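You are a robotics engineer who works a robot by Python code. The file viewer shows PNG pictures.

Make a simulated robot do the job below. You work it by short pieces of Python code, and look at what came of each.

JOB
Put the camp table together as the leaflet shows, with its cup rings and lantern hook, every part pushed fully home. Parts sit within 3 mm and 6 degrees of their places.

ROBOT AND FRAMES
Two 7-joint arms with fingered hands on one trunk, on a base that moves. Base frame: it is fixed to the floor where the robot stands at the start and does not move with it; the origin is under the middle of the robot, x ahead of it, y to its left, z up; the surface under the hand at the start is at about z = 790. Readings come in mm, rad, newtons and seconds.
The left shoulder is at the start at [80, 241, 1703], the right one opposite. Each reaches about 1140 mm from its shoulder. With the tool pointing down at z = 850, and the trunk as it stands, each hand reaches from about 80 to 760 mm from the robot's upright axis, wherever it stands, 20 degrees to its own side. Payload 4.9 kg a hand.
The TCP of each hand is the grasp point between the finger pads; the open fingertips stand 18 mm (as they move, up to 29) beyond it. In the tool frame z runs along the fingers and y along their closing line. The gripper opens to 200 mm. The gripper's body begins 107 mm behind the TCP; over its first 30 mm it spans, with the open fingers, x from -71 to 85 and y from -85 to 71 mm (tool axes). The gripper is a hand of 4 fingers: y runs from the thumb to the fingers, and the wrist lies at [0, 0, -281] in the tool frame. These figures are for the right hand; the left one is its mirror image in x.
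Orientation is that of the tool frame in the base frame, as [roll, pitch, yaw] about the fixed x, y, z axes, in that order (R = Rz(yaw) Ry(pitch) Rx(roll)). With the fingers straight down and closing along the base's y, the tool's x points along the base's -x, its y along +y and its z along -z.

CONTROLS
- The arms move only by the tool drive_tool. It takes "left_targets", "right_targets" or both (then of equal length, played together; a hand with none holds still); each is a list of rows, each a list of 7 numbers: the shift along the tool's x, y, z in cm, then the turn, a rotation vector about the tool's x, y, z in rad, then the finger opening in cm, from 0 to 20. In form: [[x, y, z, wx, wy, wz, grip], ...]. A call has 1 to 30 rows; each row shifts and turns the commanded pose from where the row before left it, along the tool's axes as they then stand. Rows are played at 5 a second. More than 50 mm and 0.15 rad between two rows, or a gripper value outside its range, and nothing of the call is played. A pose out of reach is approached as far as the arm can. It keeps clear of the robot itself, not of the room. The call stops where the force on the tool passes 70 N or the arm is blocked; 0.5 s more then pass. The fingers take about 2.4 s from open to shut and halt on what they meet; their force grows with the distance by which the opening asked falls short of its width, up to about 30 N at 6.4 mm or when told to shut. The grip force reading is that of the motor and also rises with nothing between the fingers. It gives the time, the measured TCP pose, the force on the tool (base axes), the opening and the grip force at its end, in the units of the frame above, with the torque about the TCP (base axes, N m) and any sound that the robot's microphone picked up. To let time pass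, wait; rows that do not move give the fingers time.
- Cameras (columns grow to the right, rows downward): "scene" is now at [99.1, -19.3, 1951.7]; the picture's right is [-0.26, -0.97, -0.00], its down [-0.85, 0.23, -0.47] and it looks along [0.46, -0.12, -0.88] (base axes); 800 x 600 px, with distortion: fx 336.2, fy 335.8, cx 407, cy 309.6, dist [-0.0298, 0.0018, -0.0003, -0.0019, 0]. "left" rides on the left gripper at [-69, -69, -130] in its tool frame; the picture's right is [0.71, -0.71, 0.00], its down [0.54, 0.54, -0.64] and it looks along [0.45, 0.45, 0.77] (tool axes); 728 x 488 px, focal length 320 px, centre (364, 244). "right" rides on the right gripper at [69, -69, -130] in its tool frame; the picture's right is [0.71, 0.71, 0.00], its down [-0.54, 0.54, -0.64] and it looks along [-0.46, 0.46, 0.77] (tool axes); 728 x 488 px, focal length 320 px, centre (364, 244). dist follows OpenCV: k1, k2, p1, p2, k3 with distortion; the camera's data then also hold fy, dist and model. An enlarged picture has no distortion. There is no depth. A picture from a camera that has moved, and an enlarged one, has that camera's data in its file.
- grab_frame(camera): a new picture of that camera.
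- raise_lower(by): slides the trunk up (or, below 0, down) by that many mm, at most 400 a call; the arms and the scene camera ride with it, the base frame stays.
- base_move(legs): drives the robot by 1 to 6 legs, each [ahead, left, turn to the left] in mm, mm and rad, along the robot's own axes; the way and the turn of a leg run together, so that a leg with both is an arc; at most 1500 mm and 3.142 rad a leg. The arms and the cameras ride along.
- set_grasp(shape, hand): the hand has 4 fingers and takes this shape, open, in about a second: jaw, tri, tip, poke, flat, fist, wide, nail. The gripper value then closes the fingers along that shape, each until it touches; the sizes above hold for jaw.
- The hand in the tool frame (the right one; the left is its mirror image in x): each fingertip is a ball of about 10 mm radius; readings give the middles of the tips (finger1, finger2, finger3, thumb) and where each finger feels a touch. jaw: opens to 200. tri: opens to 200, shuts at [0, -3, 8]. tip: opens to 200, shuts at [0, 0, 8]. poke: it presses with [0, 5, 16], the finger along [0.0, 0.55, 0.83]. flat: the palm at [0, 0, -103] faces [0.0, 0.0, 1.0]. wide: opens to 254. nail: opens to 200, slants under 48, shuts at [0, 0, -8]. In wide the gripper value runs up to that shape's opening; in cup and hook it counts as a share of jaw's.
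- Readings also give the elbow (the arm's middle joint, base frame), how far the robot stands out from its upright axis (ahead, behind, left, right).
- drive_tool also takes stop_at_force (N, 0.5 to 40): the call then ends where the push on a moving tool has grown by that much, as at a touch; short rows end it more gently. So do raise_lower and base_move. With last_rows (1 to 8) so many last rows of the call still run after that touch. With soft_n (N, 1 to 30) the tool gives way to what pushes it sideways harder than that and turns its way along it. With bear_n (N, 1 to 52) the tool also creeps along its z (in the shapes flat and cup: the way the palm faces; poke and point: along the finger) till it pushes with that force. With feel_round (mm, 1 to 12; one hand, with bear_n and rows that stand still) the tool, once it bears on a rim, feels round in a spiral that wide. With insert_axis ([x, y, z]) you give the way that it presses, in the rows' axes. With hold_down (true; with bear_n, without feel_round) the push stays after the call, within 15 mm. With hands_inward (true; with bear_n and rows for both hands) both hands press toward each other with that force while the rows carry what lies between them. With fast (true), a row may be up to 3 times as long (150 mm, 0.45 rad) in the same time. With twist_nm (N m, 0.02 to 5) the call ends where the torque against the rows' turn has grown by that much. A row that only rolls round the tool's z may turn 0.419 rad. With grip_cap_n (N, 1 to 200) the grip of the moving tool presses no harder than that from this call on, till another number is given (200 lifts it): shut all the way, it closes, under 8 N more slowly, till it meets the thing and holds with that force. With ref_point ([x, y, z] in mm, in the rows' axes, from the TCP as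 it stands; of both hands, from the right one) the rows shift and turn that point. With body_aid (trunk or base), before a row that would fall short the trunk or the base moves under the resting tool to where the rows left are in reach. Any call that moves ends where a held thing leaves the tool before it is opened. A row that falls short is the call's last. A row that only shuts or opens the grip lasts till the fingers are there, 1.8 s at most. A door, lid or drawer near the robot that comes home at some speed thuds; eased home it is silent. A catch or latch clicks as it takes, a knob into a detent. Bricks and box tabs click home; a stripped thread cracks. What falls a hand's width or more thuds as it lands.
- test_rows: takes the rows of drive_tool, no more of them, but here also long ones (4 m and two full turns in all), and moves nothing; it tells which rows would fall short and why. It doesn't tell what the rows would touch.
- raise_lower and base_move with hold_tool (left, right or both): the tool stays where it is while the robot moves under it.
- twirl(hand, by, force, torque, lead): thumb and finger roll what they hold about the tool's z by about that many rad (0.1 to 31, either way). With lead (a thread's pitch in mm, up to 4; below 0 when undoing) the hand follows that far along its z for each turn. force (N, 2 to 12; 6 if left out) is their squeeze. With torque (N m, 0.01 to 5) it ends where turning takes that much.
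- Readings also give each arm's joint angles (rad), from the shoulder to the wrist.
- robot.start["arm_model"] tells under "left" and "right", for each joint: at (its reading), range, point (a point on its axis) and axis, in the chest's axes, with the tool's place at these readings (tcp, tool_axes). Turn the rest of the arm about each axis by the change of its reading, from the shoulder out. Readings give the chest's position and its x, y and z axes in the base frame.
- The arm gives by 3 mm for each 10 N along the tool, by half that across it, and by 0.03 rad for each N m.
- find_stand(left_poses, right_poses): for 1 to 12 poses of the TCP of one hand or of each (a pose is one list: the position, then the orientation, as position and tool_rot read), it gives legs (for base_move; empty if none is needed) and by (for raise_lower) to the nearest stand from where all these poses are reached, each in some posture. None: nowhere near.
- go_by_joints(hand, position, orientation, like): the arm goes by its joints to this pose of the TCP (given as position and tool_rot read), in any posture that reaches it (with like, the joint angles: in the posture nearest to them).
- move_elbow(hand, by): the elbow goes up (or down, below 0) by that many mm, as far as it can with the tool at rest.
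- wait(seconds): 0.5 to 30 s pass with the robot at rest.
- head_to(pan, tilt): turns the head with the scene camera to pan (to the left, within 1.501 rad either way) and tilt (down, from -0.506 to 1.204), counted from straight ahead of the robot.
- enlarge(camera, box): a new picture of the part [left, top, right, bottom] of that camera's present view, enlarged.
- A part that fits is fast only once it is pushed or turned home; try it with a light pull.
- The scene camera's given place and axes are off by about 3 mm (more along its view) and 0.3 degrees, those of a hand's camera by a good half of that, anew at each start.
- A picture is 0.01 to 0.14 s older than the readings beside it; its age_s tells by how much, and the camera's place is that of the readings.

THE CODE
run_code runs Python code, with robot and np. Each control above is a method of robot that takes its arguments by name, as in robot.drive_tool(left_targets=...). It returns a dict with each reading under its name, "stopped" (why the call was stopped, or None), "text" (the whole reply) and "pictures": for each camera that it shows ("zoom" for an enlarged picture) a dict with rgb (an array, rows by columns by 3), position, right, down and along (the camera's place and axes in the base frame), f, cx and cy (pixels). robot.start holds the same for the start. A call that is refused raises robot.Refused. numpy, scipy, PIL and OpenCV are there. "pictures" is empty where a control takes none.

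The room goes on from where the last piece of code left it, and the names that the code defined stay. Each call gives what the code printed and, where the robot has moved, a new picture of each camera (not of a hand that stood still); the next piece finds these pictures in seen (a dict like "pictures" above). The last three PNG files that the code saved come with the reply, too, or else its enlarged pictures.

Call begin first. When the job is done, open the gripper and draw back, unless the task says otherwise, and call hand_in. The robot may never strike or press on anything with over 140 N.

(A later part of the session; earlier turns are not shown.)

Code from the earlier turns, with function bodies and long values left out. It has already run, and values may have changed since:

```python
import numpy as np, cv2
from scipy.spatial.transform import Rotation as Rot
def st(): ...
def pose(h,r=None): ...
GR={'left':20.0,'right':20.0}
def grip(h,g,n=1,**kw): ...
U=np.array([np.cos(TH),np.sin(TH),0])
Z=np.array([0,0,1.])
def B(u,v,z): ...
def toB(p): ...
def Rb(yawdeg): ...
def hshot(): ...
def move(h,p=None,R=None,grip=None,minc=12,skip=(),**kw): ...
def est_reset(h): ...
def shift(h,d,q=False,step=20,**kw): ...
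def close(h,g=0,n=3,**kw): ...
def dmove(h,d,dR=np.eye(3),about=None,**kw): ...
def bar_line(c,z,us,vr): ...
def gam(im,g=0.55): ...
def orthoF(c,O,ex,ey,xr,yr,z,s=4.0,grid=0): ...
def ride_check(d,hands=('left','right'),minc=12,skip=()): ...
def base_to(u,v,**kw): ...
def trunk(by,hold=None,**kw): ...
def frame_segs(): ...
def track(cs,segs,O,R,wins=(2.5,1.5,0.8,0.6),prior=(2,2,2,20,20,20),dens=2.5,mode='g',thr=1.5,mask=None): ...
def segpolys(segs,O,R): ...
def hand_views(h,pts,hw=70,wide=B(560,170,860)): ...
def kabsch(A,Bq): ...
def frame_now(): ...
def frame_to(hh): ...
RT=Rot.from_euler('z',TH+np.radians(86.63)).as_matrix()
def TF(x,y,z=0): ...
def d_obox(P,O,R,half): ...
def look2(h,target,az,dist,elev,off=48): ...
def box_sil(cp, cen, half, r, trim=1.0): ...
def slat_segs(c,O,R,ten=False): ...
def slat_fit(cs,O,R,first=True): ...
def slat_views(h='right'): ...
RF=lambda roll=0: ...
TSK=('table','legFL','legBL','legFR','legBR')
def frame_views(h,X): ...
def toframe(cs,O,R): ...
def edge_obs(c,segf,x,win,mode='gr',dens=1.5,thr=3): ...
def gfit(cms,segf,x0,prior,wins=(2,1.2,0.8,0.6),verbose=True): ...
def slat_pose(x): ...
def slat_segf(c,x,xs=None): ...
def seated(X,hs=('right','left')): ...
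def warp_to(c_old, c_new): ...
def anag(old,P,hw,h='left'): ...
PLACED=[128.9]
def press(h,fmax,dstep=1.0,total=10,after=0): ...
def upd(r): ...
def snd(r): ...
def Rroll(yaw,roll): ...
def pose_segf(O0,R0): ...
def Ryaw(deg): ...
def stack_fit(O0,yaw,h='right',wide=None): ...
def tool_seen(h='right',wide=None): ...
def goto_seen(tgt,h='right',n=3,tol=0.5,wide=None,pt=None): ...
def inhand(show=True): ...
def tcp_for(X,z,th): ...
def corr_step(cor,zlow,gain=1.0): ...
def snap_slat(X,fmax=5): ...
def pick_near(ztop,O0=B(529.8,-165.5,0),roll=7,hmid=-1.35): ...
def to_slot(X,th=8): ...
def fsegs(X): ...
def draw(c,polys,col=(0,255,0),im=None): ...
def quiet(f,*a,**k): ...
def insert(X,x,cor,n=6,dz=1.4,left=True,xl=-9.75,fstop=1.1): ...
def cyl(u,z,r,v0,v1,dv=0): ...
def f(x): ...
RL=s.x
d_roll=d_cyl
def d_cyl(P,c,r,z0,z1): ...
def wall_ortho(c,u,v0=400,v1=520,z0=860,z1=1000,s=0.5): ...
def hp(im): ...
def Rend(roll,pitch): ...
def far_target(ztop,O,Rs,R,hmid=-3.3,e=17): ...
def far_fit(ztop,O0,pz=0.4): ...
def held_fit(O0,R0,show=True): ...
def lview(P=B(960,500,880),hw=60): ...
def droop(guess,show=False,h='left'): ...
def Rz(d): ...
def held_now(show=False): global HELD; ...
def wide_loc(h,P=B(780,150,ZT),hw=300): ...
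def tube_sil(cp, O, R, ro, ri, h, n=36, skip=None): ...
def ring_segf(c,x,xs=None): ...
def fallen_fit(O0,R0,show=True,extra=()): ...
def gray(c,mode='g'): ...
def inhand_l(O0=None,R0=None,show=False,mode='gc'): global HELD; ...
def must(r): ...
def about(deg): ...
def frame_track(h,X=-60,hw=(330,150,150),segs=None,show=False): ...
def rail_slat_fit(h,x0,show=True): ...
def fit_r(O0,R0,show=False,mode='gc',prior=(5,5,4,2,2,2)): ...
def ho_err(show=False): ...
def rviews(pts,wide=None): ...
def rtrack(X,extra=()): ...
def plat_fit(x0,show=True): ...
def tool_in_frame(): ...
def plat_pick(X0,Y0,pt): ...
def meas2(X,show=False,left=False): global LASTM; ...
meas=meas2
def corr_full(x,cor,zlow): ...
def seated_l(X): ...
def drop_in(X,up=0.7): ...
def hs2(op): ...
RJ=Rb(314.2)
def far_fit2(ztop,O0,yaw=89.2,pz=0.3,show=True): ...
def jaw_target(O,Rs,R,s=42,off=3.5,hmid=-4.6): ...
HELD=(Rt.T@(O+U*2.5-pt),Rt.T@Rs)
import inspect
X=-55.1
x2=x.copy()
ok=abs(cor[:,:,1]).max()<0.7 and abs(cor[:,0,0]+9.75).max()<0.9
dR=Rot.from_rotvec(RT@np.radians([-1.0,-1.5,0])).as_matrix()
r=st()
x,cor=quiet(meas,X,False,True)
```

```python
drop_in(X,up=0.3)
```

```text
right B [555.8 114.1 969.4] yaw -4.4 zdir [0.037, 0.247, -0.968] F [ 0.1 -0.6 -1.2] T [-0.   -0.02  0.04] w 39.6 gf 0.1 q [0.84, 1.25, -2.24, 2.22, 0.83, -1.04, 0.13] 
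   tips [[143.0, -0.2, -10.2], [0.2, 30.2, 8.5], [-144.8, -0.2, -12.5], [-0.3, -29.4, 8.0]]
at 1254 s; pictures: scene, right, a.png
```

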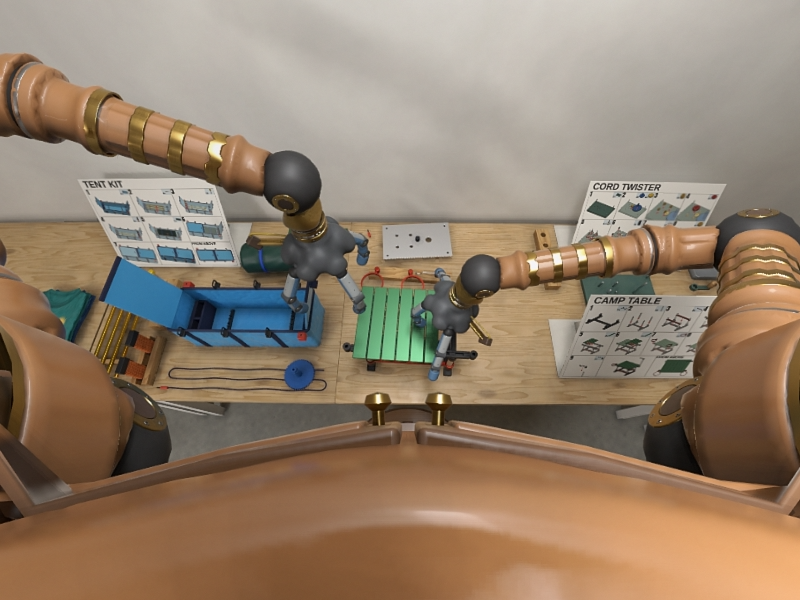

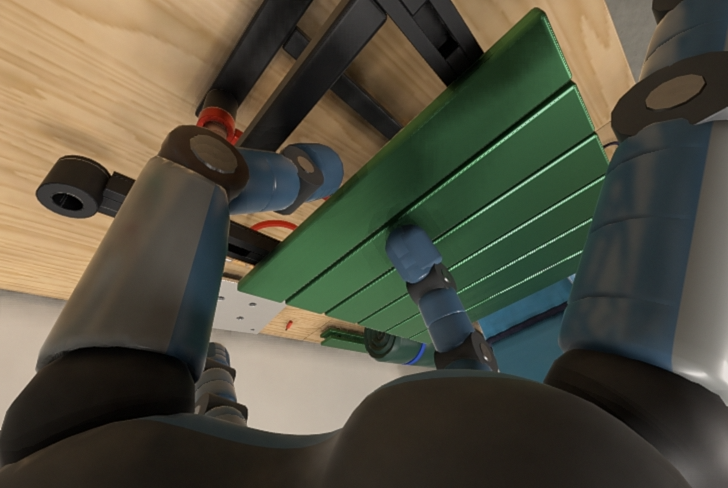

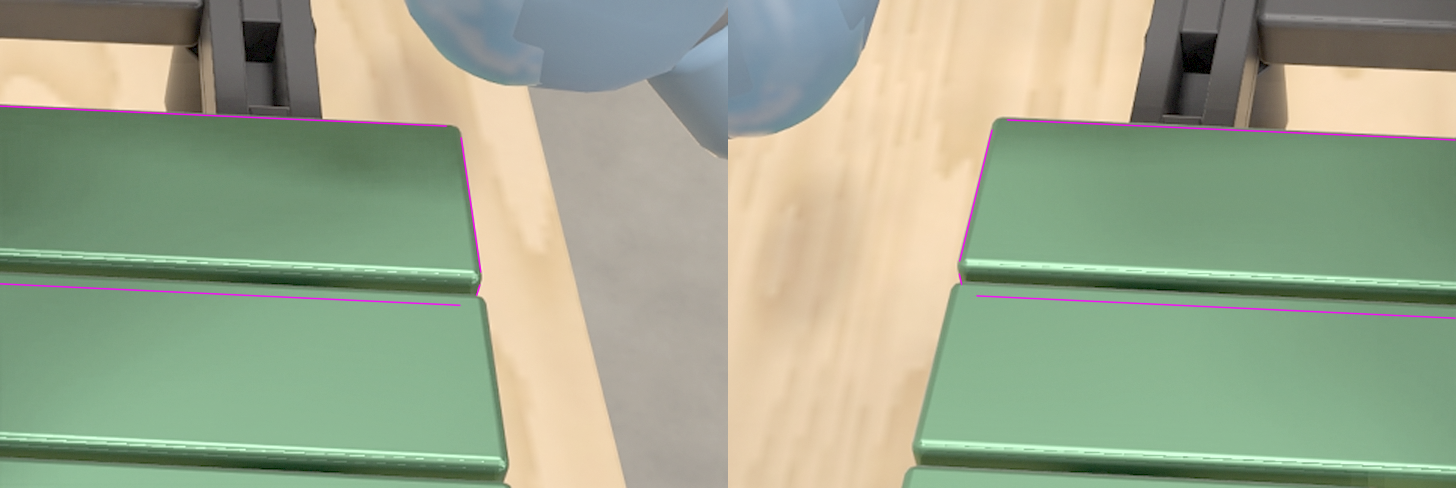

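```python
if snap_slat(X): PLACED.append(X)
print(PLACED)
```

```text
right B [559.1 118.7 988. ] yaw -3.4 zdir [0.003, 0.002, -1.0] F [1.  1.4 0.4] T [-0.02  0.01 -0.01] w 6.0 gf 0.0 q [0.62, 1.29, -2.14, 2.19, 0.99, -1.3, 0.22] 
   ## sound 1259.7 heard: snap
right B [560.1 117.9 974.8] yaw -3.4 zdir [0.003, 0.002, -1.0] F [-0.4  0.2 -0.8] T [0.01 0.01 0.  ] w 3.9 gf 0.1 q [0.62, 1.29, -2.16, 2.17, 0.97, -1.29, 0.23] STOP:stopped in row 11 (right hand): the force on the tool changed by as much as was asked; the commanded pose now lies on the row's line, as far along as the tool got
at [-55.18  -1.05  27.64]
sounds [(1259.7, 'heard: snap')]
[128.9, 92.1, 55.3, 18.5, -18.3, -55.1]
at 1261 s; pictures: scene, right
```

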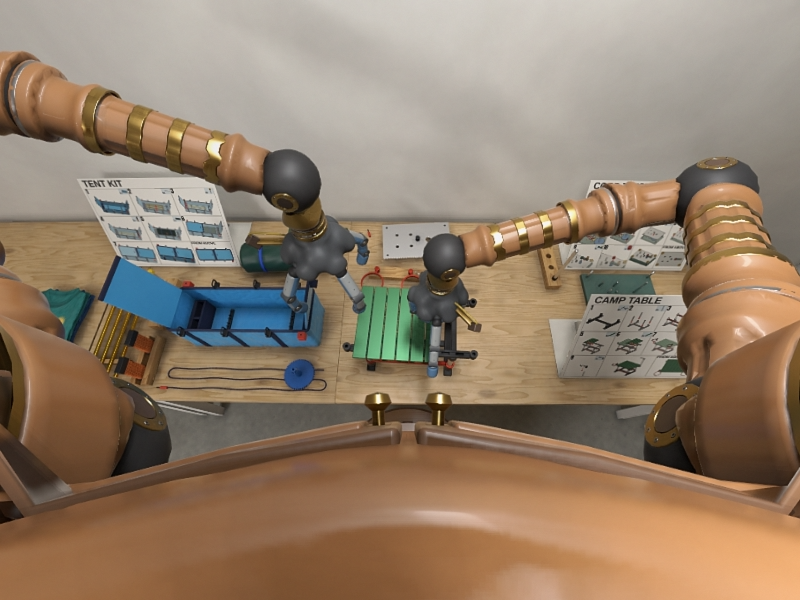

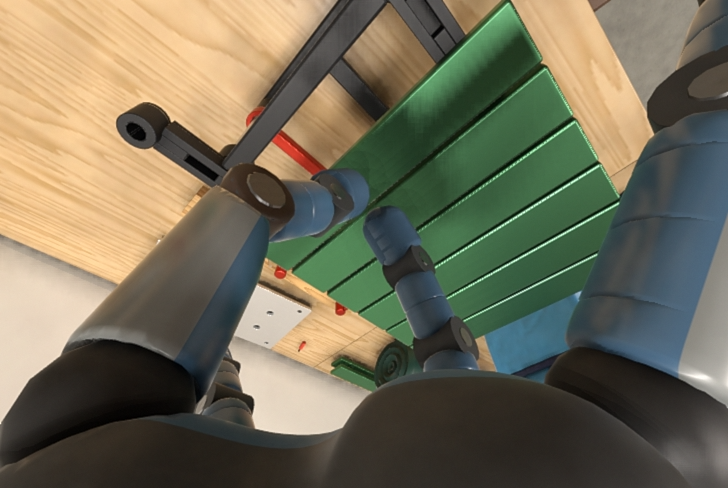

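```python
move('right',TF(X,0,140),RF(0),grip=4.5,skip=TSK)
move('right',B(639,-88,1100),Rb(-3))
move('left',B(600,300,1200),Rb(221.6),grip=7.4)
move('left',B(800,300,1150),Rb(280))
trunk(-84,'both'); est_reset('left'); est_reset('right')
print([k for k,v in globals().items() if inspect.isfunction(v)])
```

```text
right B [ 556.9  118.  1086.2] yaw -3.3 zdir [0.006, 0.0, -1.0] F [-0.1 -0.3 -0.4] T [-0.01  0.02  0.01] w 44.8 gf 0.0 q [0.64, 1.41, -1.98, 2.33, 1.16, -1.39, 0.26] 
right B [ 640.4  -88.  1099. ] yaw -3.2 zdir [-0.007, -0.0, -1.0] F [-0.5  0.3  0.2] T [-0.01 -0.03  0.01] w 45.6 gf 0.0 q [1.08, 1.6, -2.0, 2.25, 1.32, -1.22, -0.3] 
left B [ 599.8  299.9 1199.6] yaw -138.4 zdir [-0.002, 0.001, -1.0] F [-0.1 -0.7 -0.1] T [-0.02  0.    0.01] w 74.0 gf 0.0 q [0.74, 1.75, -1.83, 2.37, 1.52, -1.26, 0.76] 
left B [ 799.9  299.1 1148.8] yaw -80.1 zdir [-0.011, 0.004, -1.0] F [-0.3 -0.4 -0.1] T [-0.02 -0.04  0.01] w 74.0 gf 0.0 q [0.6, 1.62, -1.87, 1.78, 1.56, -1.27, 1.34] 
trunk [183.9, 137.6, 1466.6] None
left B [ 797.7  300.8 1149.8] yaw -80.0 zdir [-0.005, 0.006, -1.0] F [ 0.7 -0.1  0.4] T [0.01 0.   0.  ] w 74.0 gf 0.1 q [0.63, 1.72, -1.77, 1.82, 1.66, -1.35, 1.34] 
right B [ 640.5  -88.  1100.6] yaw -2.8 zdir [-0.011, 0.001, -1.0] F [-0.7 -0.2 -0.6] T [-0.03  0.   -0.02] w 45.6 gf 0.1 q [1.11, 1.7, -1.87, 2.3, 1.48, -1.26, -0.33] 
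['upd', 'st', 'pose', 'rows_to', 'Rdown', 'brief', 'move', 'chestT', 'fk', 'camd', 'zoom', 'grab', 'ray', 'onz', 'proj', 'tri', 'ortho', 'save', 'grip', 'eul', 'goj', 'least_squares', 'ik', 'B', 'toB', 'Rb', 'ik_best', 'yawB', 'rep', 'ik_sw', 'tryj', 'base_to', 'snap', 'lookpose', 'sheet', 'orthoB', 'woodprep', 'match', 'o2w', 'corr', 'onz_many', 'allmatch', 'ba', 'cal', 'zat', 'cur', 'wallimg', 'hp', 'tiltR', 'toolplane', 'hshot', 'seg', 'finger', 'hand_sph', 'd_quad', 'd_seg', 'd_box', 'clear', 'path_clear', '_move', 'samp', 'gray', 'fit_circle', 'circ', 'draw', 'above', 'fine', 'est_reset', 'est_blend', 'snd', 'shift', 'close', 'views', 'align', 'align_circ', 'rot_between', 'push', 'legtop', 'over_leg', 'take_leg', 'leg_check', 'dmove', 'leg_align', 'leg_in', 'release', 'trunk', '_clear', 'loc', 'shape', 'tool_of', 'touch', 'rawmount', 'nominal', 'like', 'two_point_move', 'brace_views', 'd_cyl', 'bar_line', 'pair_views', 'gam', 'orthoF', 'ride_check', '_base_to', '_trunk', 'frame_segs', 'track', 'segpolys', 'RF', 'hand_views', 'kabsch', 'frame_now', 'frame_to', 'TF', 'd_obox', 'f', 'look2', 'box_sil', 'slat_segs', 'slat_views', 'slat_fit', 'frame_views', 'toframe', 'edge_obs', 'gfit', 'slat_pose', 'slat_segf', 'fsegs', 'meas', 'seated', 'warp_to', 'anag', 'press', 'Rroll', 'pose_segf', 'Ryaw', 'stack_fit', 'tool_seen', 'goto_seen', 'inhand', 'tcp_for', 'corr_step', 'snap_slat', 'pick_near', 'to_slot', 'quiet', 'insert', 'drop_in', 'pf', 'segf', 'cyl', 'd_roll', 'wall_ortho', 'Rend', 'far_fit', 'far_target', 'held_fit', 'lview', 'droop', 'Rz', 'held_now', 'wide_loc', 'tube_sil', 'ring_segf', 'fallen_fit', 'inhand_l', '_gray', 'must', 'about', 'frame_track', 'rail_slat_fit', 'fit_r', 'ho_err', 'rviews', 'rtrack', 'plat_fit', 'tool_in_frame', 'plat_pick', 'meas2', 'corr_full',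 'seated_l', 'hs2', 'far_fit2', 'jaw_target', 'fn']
at 1270 s; pictures: scene, right, left
```

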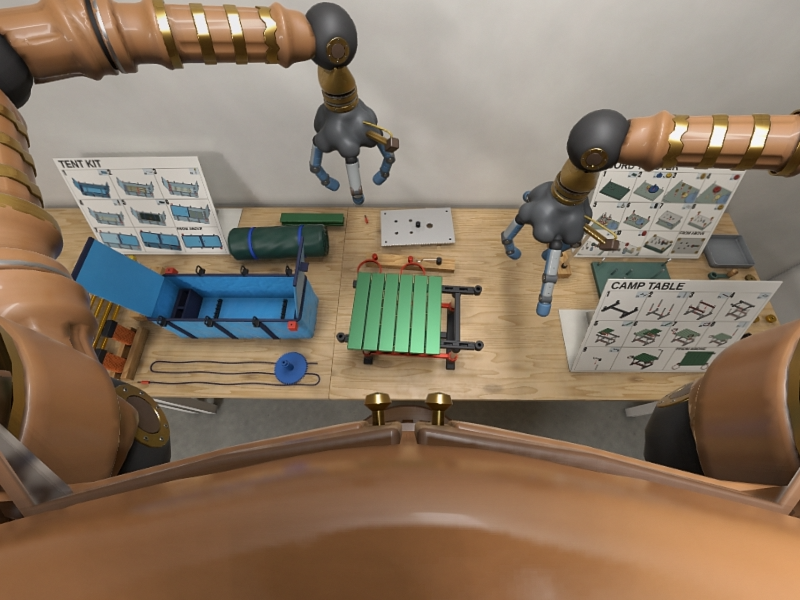

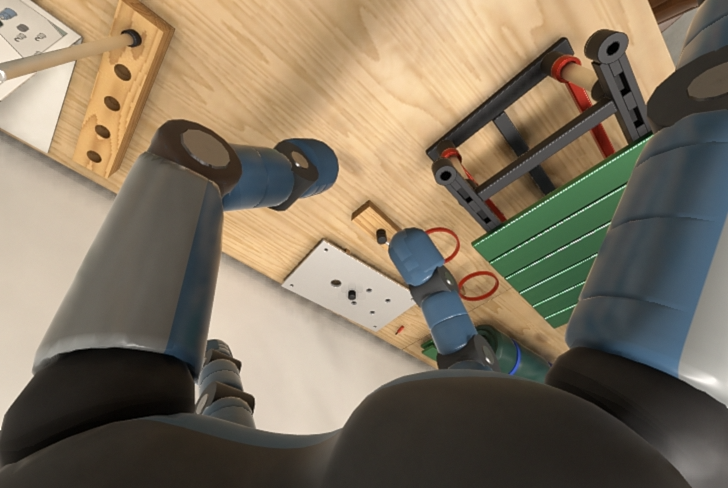

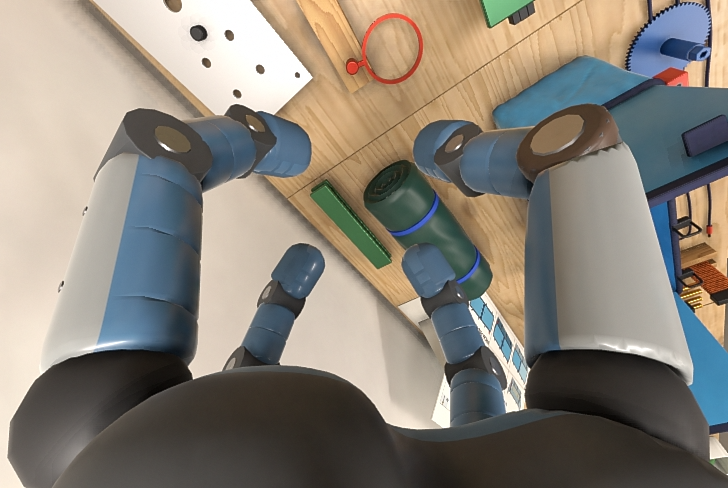

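```python
move('left',B(945,520,1020),RJ,grip=7.4,minc=8)
move('left',B(962,548,925),RJ,minc=6,step=25);st()
O,Rs,(pt,Rt)=far_fit2(823.4,B(960.5,503.5,0))
print('RL',RL,'tool',toB(pt),toB(pose('left')[0]))
def clr(tg,R,op):
    s=hs2(op);out=[]
    for dz in np.arange(0,60,4):
        P=tg+Z*dz+s[:,:3]@R.T
        out.append((d_roll(P)-s[:,3]).min())
    P=tg+s[:,:3]@R.T
    return round(min(out),1),round(float((1045.5-P@U-s[:,3]).min()),1)
for s_ in (42,60):
  for off in (3.5,7,10):
    for op in (62,68,74,82):
        gap=(op/2+10)*0.7071-10.5-17-off
        print(s_,off,op,'tipgap %.1f'%gap,clr(jaw_target(O,Rs,RJ,s=s_,off=off),RJ,op))
```

```text
left B [ 945.4  520.5 1016.9] yaw -45.6 zdir [-0.004, -0.005, -1.0] F [-0.  -0.3  0.2] T [0.07 0.02 0.03] w 74.0 gf 0.0 q [0.7, 1.52, -1.89, 1.23, 1.63, -1.25, 1.3] 
left B [963.4 545.7 924.5] yaw -45.8 zdir [0.001, -0.006, -1.0] F [ 0.5 -0.1  0. ] T [0.02 0.01 0.02] w 74.0 gf 0.0 q [0.63, 1.37, -1.9, 0.99, 1.58, -1.18, 1.16] 
gfit [(146, 0.08), (120, 0.07), (101, 0.07)]
slat [961.07 504.56 824.18] yaw 89.34635666691665 [ 1.07 -0.55  0.78 -0.   -0.35  0.15]
RL [854.57 836.89 838.61  50.46] tool [963.68 544.6  925.52] [963.26 545.81 924.6 ]
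42 3.5 62 tipgap -2.0 (np.float64(2.9), 13.7)
42 3.5 68 tipgap 0.1 (np.float64(2.0), 13.0)
42 3.5 74 tipgap 2.2 (np.float64(1.1), 12.2)
42 3.5 82 tipgap 5.1 (np.float64(-0.3), 11.3)
42 7 62 tipgap -5.5 (np.float64(6.1), 10.2)
42 7 68 tipgap -3.4 (np.float64(5.2), 9.5)
42 7 74 tipgap -1.3 (np.float64(4.3), 8.7)
42 7 82 tipgap 1.6 (np.float64(3.0), 7.8)
42 10 62 tipgap -8.5 (np.float64(8.9), 7.2)
42 10 68 tipgap -6.4 (np.float64(8.0), 6.5)
42 10 74 tipgap -4.3 (np.float64(7.1), 5.7)
42 10 82 tipgap -1.4 (np.float64(5.9), 4.8)
60 3.5 62 tipgap -2.0 (np.float64(4.0), 13.5)
60 3.5 68 tipgap 0.1 (np.float64(3.1), 12.8)
60 3.5 74 tipgap 2.2 (np.float64(2.2), 12.0)
60 3.5 82 tipgap 5.1 (np.float64(0.9), 11.1)
60 7 62 tipgap -5.5 (np.float64(7.3), 10.0)
60 7 68 tipgap -3.4 (np.float64(6.4), 9.3)
60 7 74 tipgap -1.3 (np.float64(5.5), 8.5)
60 7 82 tipgap 1.6 (np.float64(4.3), 7.6)
60 10 62 tipgap -8.5 (np.float64(10.1), 7.0)
60 10 68 tipgap -6.4 (np.float64(9.2), 6.3)
60 10 74 tipgap -4.3 (np.float64(8.3), 5.5)
60 10 82 tipgap -1.4 (np.float64(7.1), 4.6)
at 1275 s; pictures: scene, left, s.png
```

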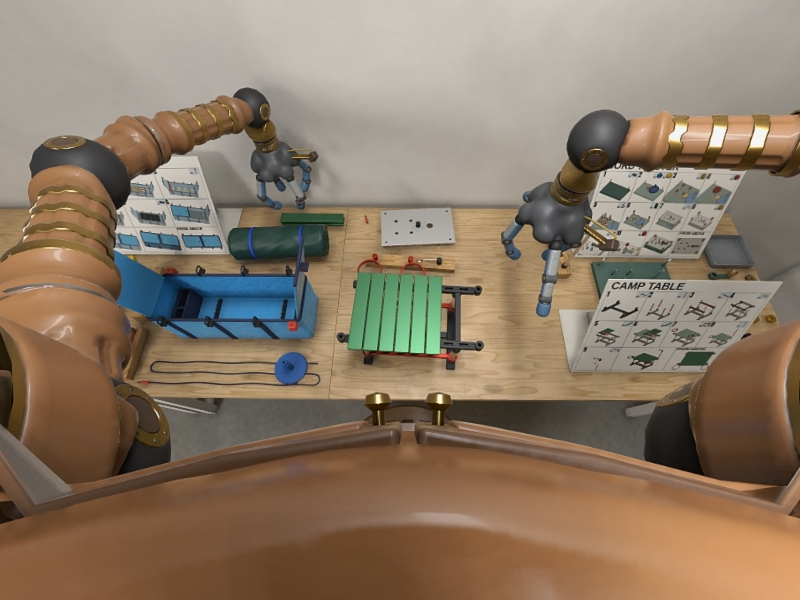

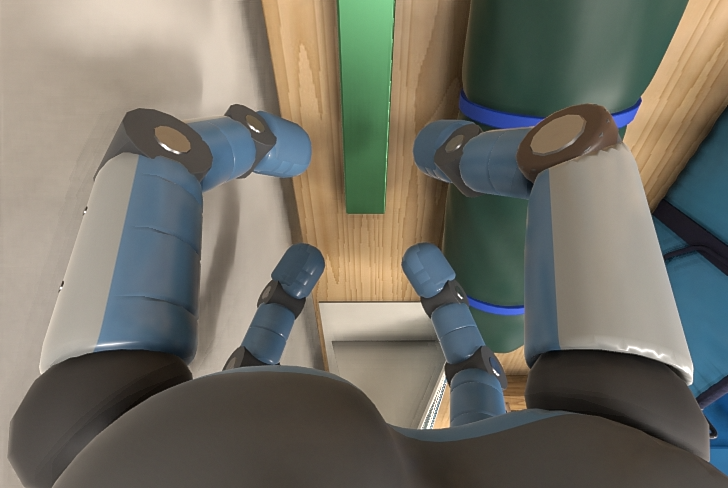

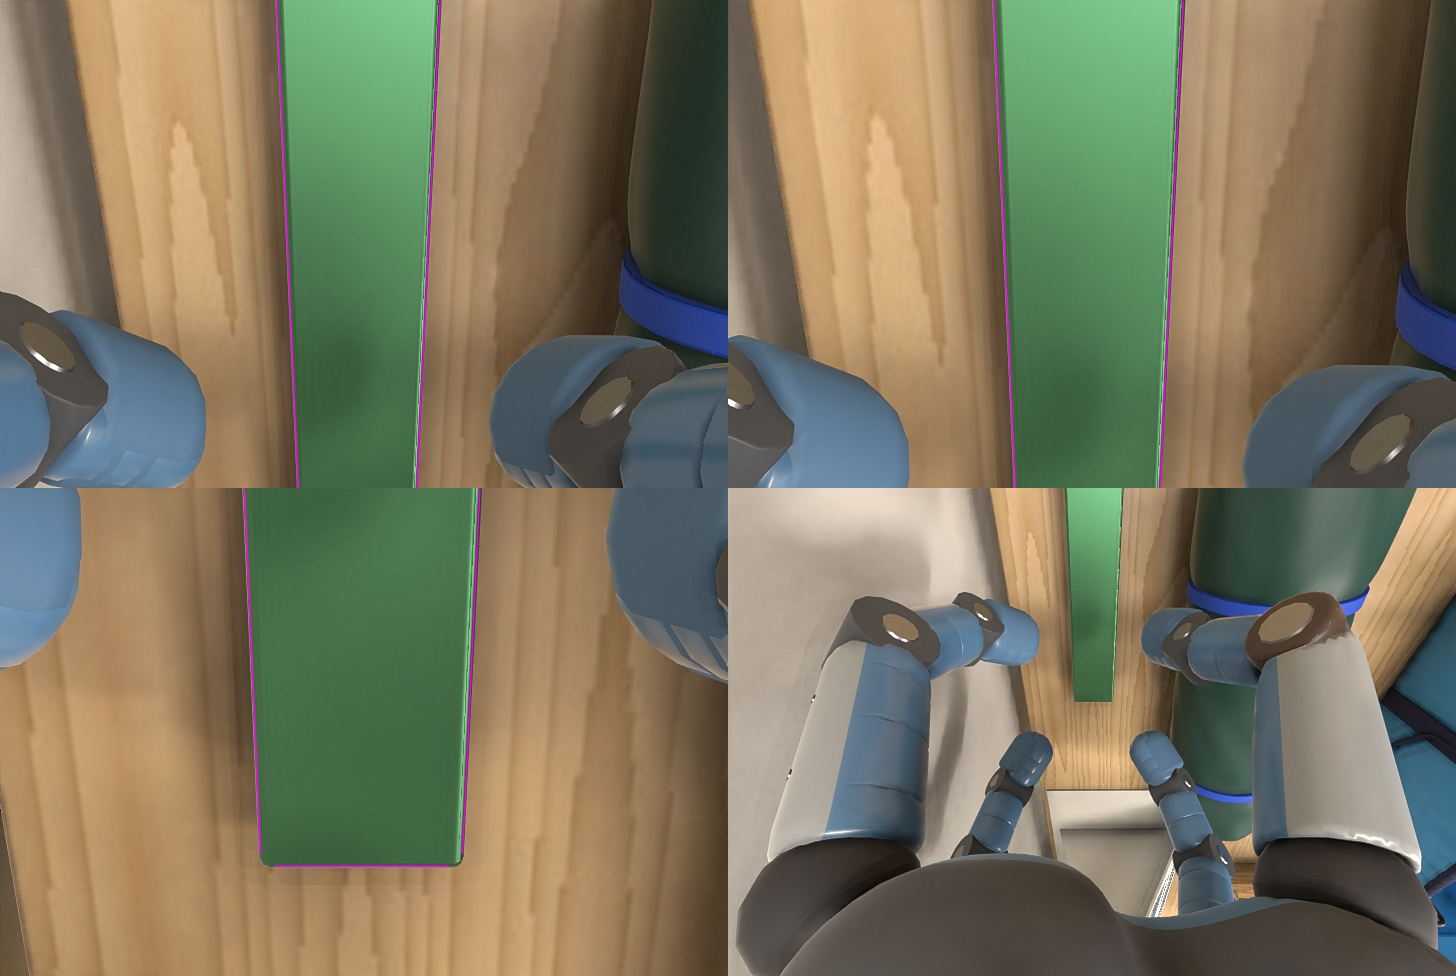

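```python
tg=jaw_target(O,Rs,RJ,s=48,off=6.5,hmid=-4.2);print(toB(tg),clr(tg,RJ,82))
grip('left',8.2,2)
bias=pose('left')[0]-pt
e=tg+Z*50-pt; shift('left',e,step=12);st()
O2,Rs2,(pt,Rt)=far_fit2(824.0,O,show=False)
tg=jaw_target(O2,Rs2,RJ,s=48,off=6.5,hmid=-4.2);print('err',toB(tg-pt))
shift('left',tg+Z*32-pt,step=4,stop_at_force=1.2);r=st();print(r.get('left_touch'))
O2,Rs2,(pt,Rt)=far_fit2(824.0,O,show=False)
tg=jaw_target(O2,Rs2,RJ,s=48,off=6.5,hmid=-4.2);print('err',toB(tg-pt))
```

```text
[968.12 552.55 828.28] (np.float64(3.1), 8.2)
left B [969.6 554.6 879.2] yaw -45.8 zdir [-0.001, -0.007, -1.0] F [ 0.   0.2 -0.2] T [-0.04  0.02  0.01] w 81.2 gf 0.2 q [0.58, 1.3, -1.91, 0.85, 1.59, -1.14, 1.07] 
gfit [(116, 0.04), (98, 0.04), (93, 0.03)]
slat [962.5  504.05 824.08] yaw 89.29749806181151 [-0.49 -1.44  0.08  0.01 -0.04  0.1 ]
err [ -0.64  -1.61 -49.97]
left B [967.1 554.1 860. ] yaw -45.8 zdir [0.001, -0.006, -1.0] F [-0.4 -0.  -0.1] T [ 0.    0.   -0.01] w 81.2 gf 0.0 q [0.57, 1.27, -1.9, 0.81, 1.58, -1.12, 1.06] 
None
gfit [(106, 0.04), (92, 0.07), (93, 0.04)]
slat [962.   504.63 824.49] yaw 89.30580220931354 [ 0.08 -0.93  0.49  0.01 -0.19  0.11]
err [  0.71  -1.12 -32.74]
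at 1280 s; pictures: scene, left, 3726_zoom.png, 3728_zoom.png, 3730_zoom.png
```

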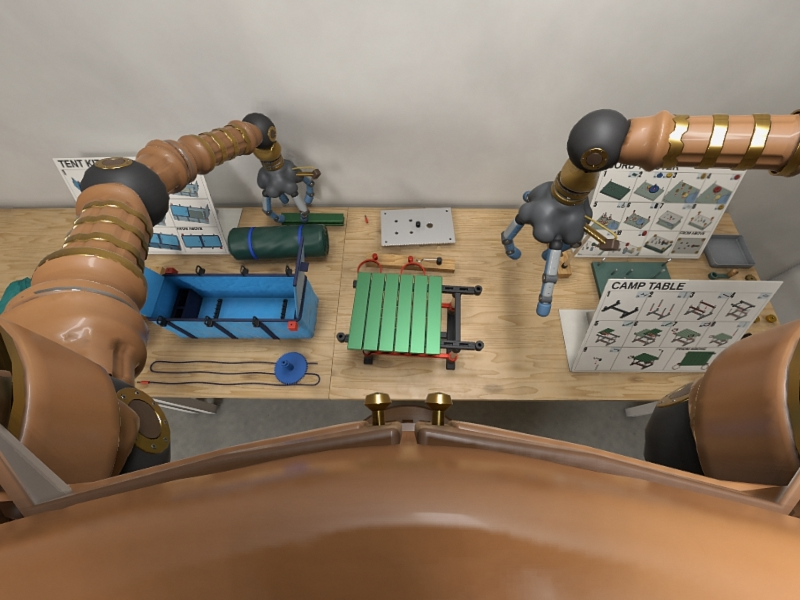

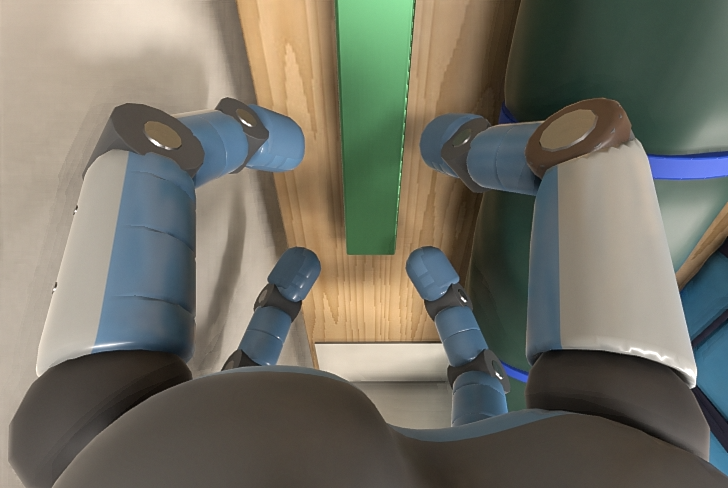

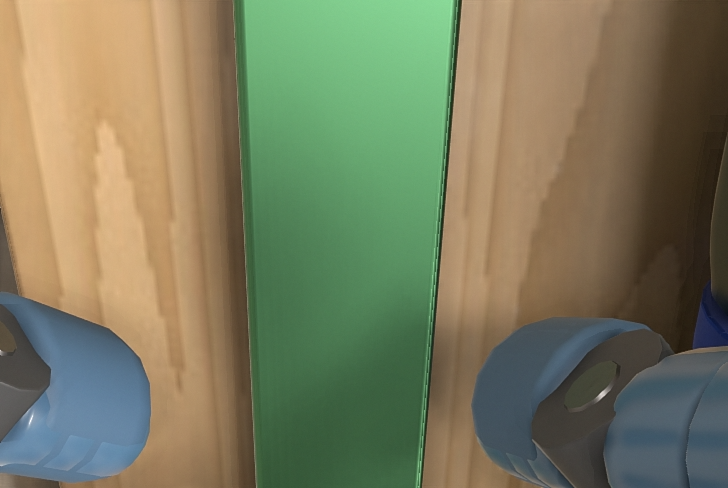

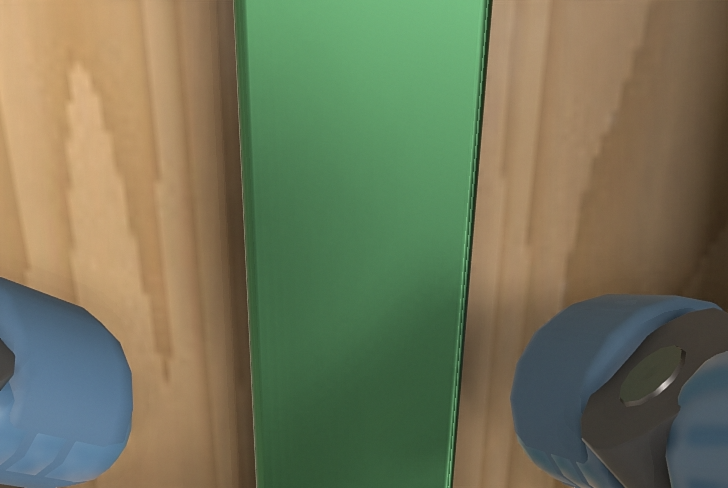

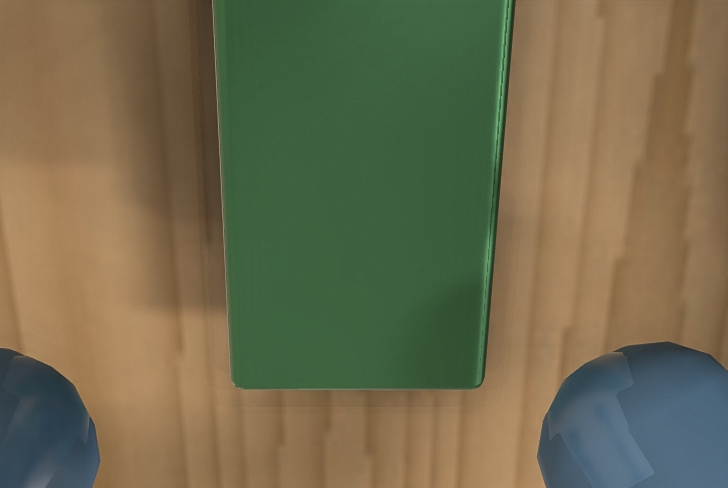

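```python
e=tg-pt; e[2]=-32.2
for i in range(8):
    r=shift('left',e/8,step=2,stop_at_force=1.2,q=True)
    t=r.get('left_touch');print(i,toB(pose('left')[0]),t,r['left_force'] if 'left_force' in r else '')
    if r['stopped'] or (t and any(x is not None for x in t)): break
r=st()
O2,Rs2,(pt,Rt)=far_fit2(824.0,O,show=False,pz=2)
tg=jaw_target(O2,Rs2,RJ,s=48,off=6.5,hmid=-4.2);print('err',toB(tg-pt))
```

```text
0 [967.68 552.48 856.5 ] None 
1 [968.58 553.76 853.6 ] None 
2 [968.78 553.4  849.3 ] None 
3 [968.12 552.39 845.4 ] None 
4 [968.88 551.87 841.5 ] None 
5 [969.26 552.38 837.1 ] None 
6 [970.15 552.52 833.2 ] None 
7 [970.73 551.54 831.2 ] None 
gfit [(86, 0.06), (82, 0.06), (91, 0.04)]
slat [960.69 504.97 824.33] yaw 89.2803263732596 [ 0.41  0.38  0.33 -0.01 -0.1   0.08]
err [-1.19  1.14 -1.84]
at 1288 s; pictures: scene, left, 3742_zoom.png, 3744_zoom.png, 3746_zoom.png
```

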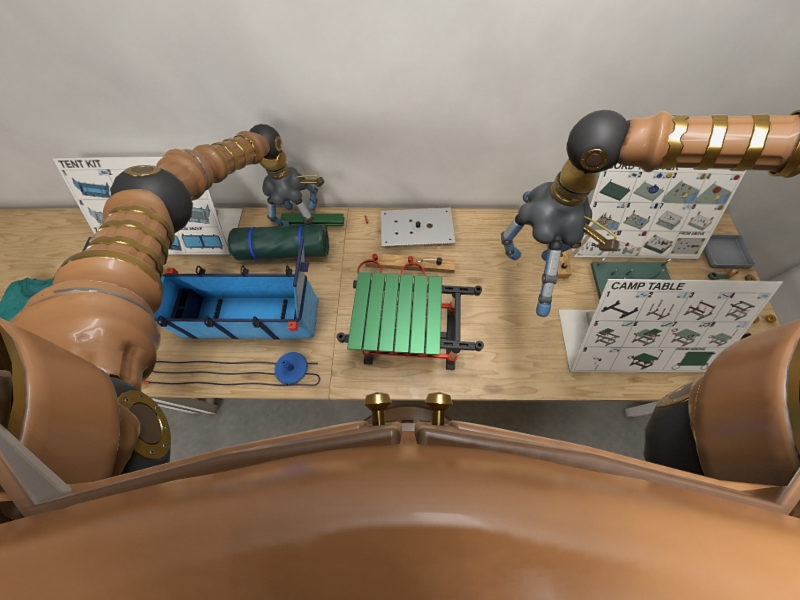

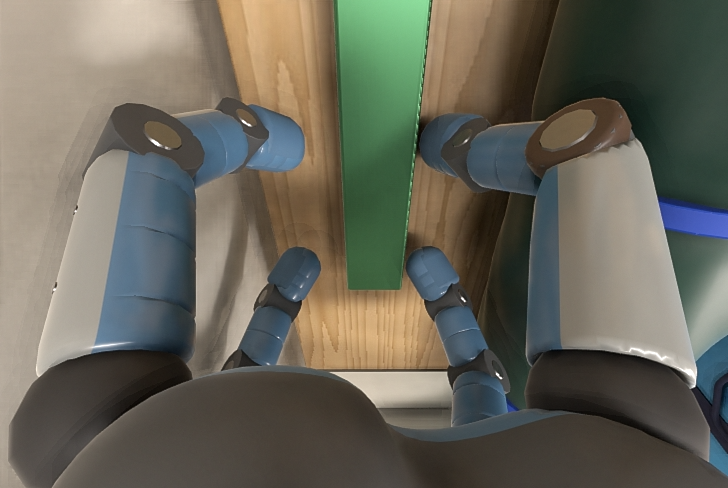

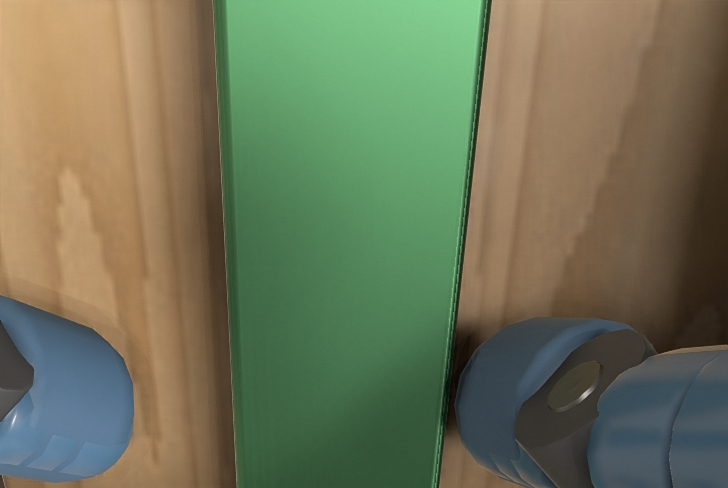

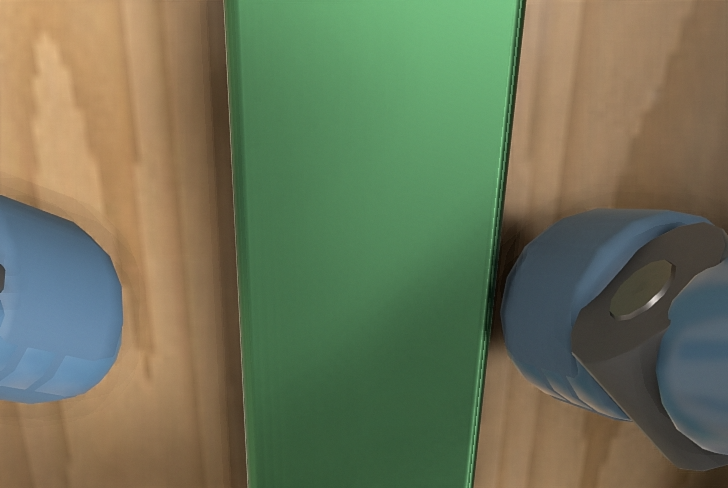

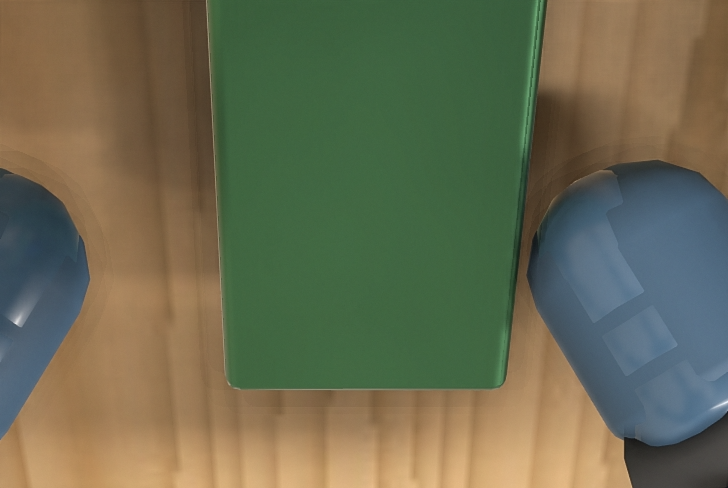

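```python
r=shift('left',[0,0,-2.0],step=2,stop_at_force=1.2,q=True);print(r.get('left_touch'))
GR['left']=7.0
r=shift('left',-U*3,step=1,q=True);print(r.get('left_touch'))
close('left',3.6,3,grip_cap_n=12);r=st();print(r.get('left_touch'))
HELD=(np.array([-33.5,-34.5,3.5]),HELD[1])
inhand_l(show=True)
```

```text
None
None
left B [967.9 551.4 827.4] yaw -45.8 zdir [0.001, -0.006, -1.0] F [-0.5 -0.1 -0.4] T [ 0.01 -0.02  0.02] w 52.7 gf 12.2 q [0.51, 1.22, -1.91, 0.69, 1.6, -1.08, 1.0] 
   tips [[-34.0, 2.1, 7.4], [-1.4, 33.5, 6.7], [31.4, -1.6, 7.6], [0.5, -34.5, 7.1]]
[[-28.9, -4.2, 7.2], [4.1, 28.9, 6.8], [26.6, 3.2, 7.8], [-5.1, -28.2, 6.8]]
gfit [(33, 0.04), (27, 0.04), (54, 0.03)]
in tool [-33.88 -33.14   2.45] [  0.28  -1.82 -44.54] world [967.11 504.43 824.58]
at 1293 s; pictures: scene, left, s.png
```

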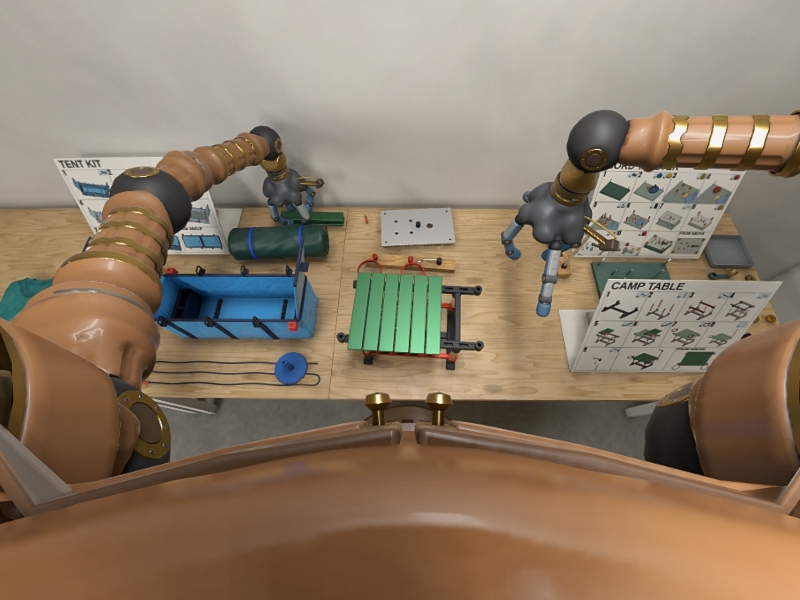

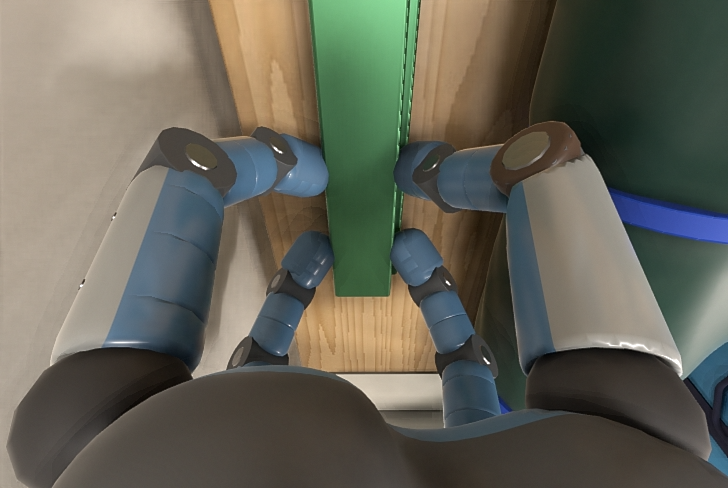

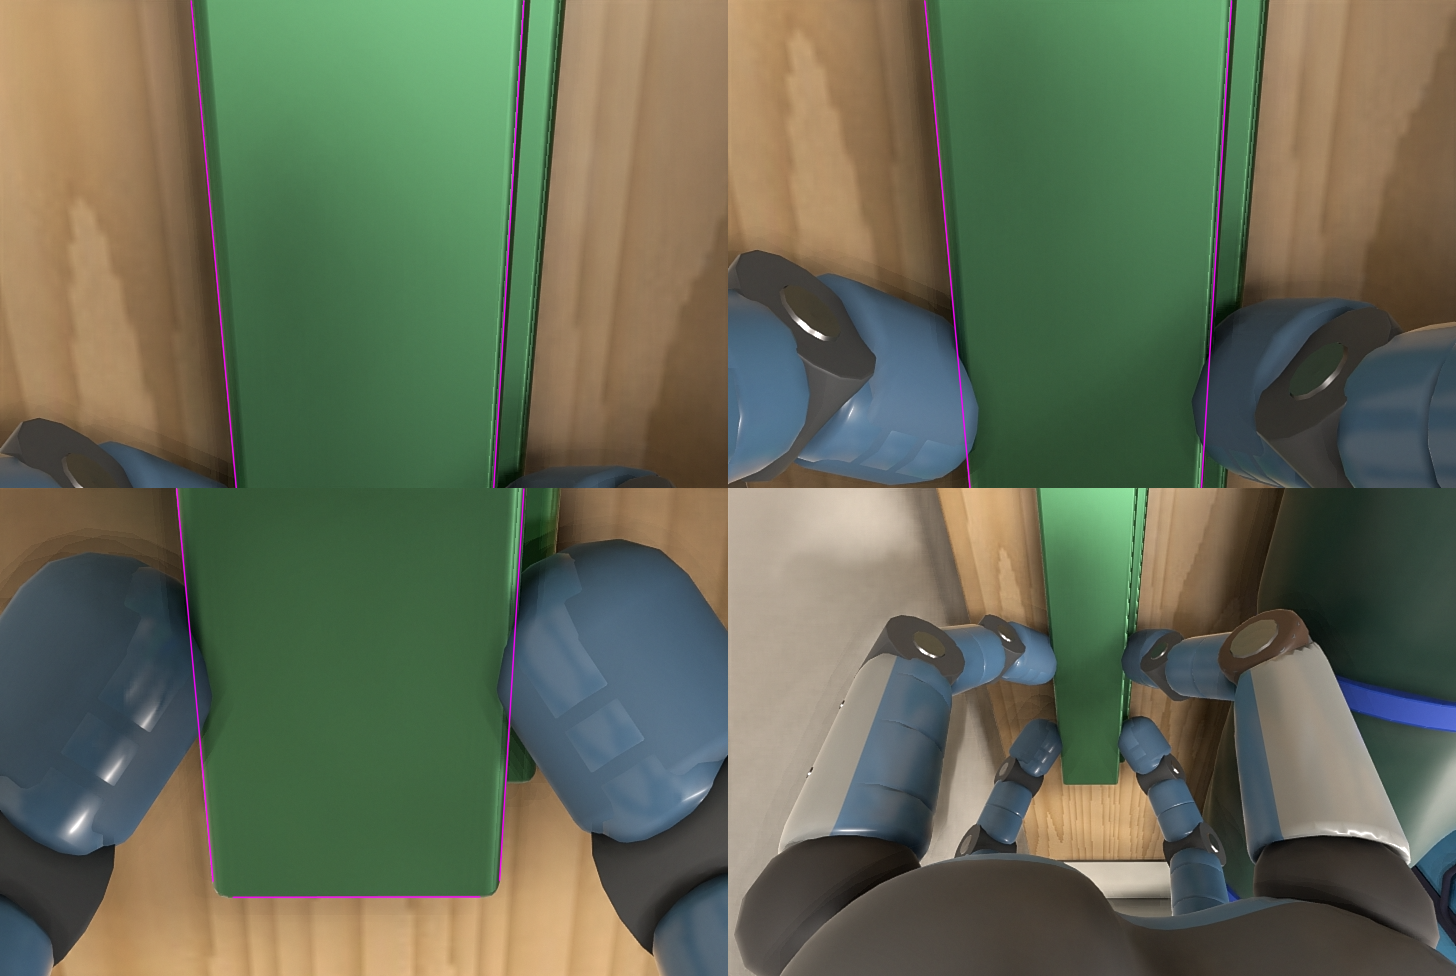

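```python
r=must(shift('left',[0,0,14],step=3)); print(r.get('left_touch'),r['left_gripper_width']); st()
inhand_l()
r=must(shift('left',Z*70-U*3,step=10)); print(r.get('left_touch'),r['left_gripper_width'])
r=must(shift('left',Z*110-U*5,step=20)); print(r.get('left_touch'),r['left_gripper_width'])
st();inhand_l()
```

```text
left B [965.5 551.9 841.2] yaw -45.8 zdir [0.001, -0.006, -1.0] F [ 0.3  0.7 -0.7] T [ 0.03 -0.    0.  ] w 52.8 gf 11.6 q [0.54, 1.25, -1.91, 0.75, 1.59, -1.1, 1.03] 
[[-28.3, -3.5, 6.9], [3.8, 29.3, 6.7], [27.1, 3.8, 6.9], [-4.9, -28.6, 6.8]] 52.8
gfit [(66, 0.04), (54, 0.04), (58, 0.0)]
in tool [-32.85 -33.65  -2.04] [ -0.34   0.87 -45.45] world [966.47 504.55 843.55]
left B [964.4 551.4 911.9] yaw -45.8 zdir [0.001, -0.006, -1.0] F [-0.2 -0.5 -0.6] T [0.05 0.   0.01] w 53.0 gf 11.7 q [0.63, 1.35, -1.91, 0.96, 1.58, -1.16, 1.13] 
[[-29.5, -4.5, 7.1], [4.0, 30.5, 6.9], [28.3, 4.3, 6.9], [-5.4, -28.8, 7.1]] 53.0
left B [ 957.6  552.3 1021.7] yaw -45.8 zdir [0.001, -0.006, -1.0] F [-0.1 -0.9 -0.8] T [-0.   -0.02 -0.03] w 52.8 gf 12.0 q [0.71, 1.5, -1.87, 1.16, 1.63, -1.26, 1.22] 
[[-30.1, -4.1, 7.3], [3.5, 30.1, 6.8], [27.6, 4.0, 7.2], [-4.8, -28.9, 7.0]] 52.8
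gfit [(67, 0.03), (57, 0.03), (62, 0.02)]
in tool [-33.08 -33.48   0.98] [ -0.19  -0.84 -45.22] world [ 956.33  504.49 1021.46]
at 1299 s; pictures: scene, left, 3774_zoom.png, 3776_zoom.png, 3778_zoom.png
```

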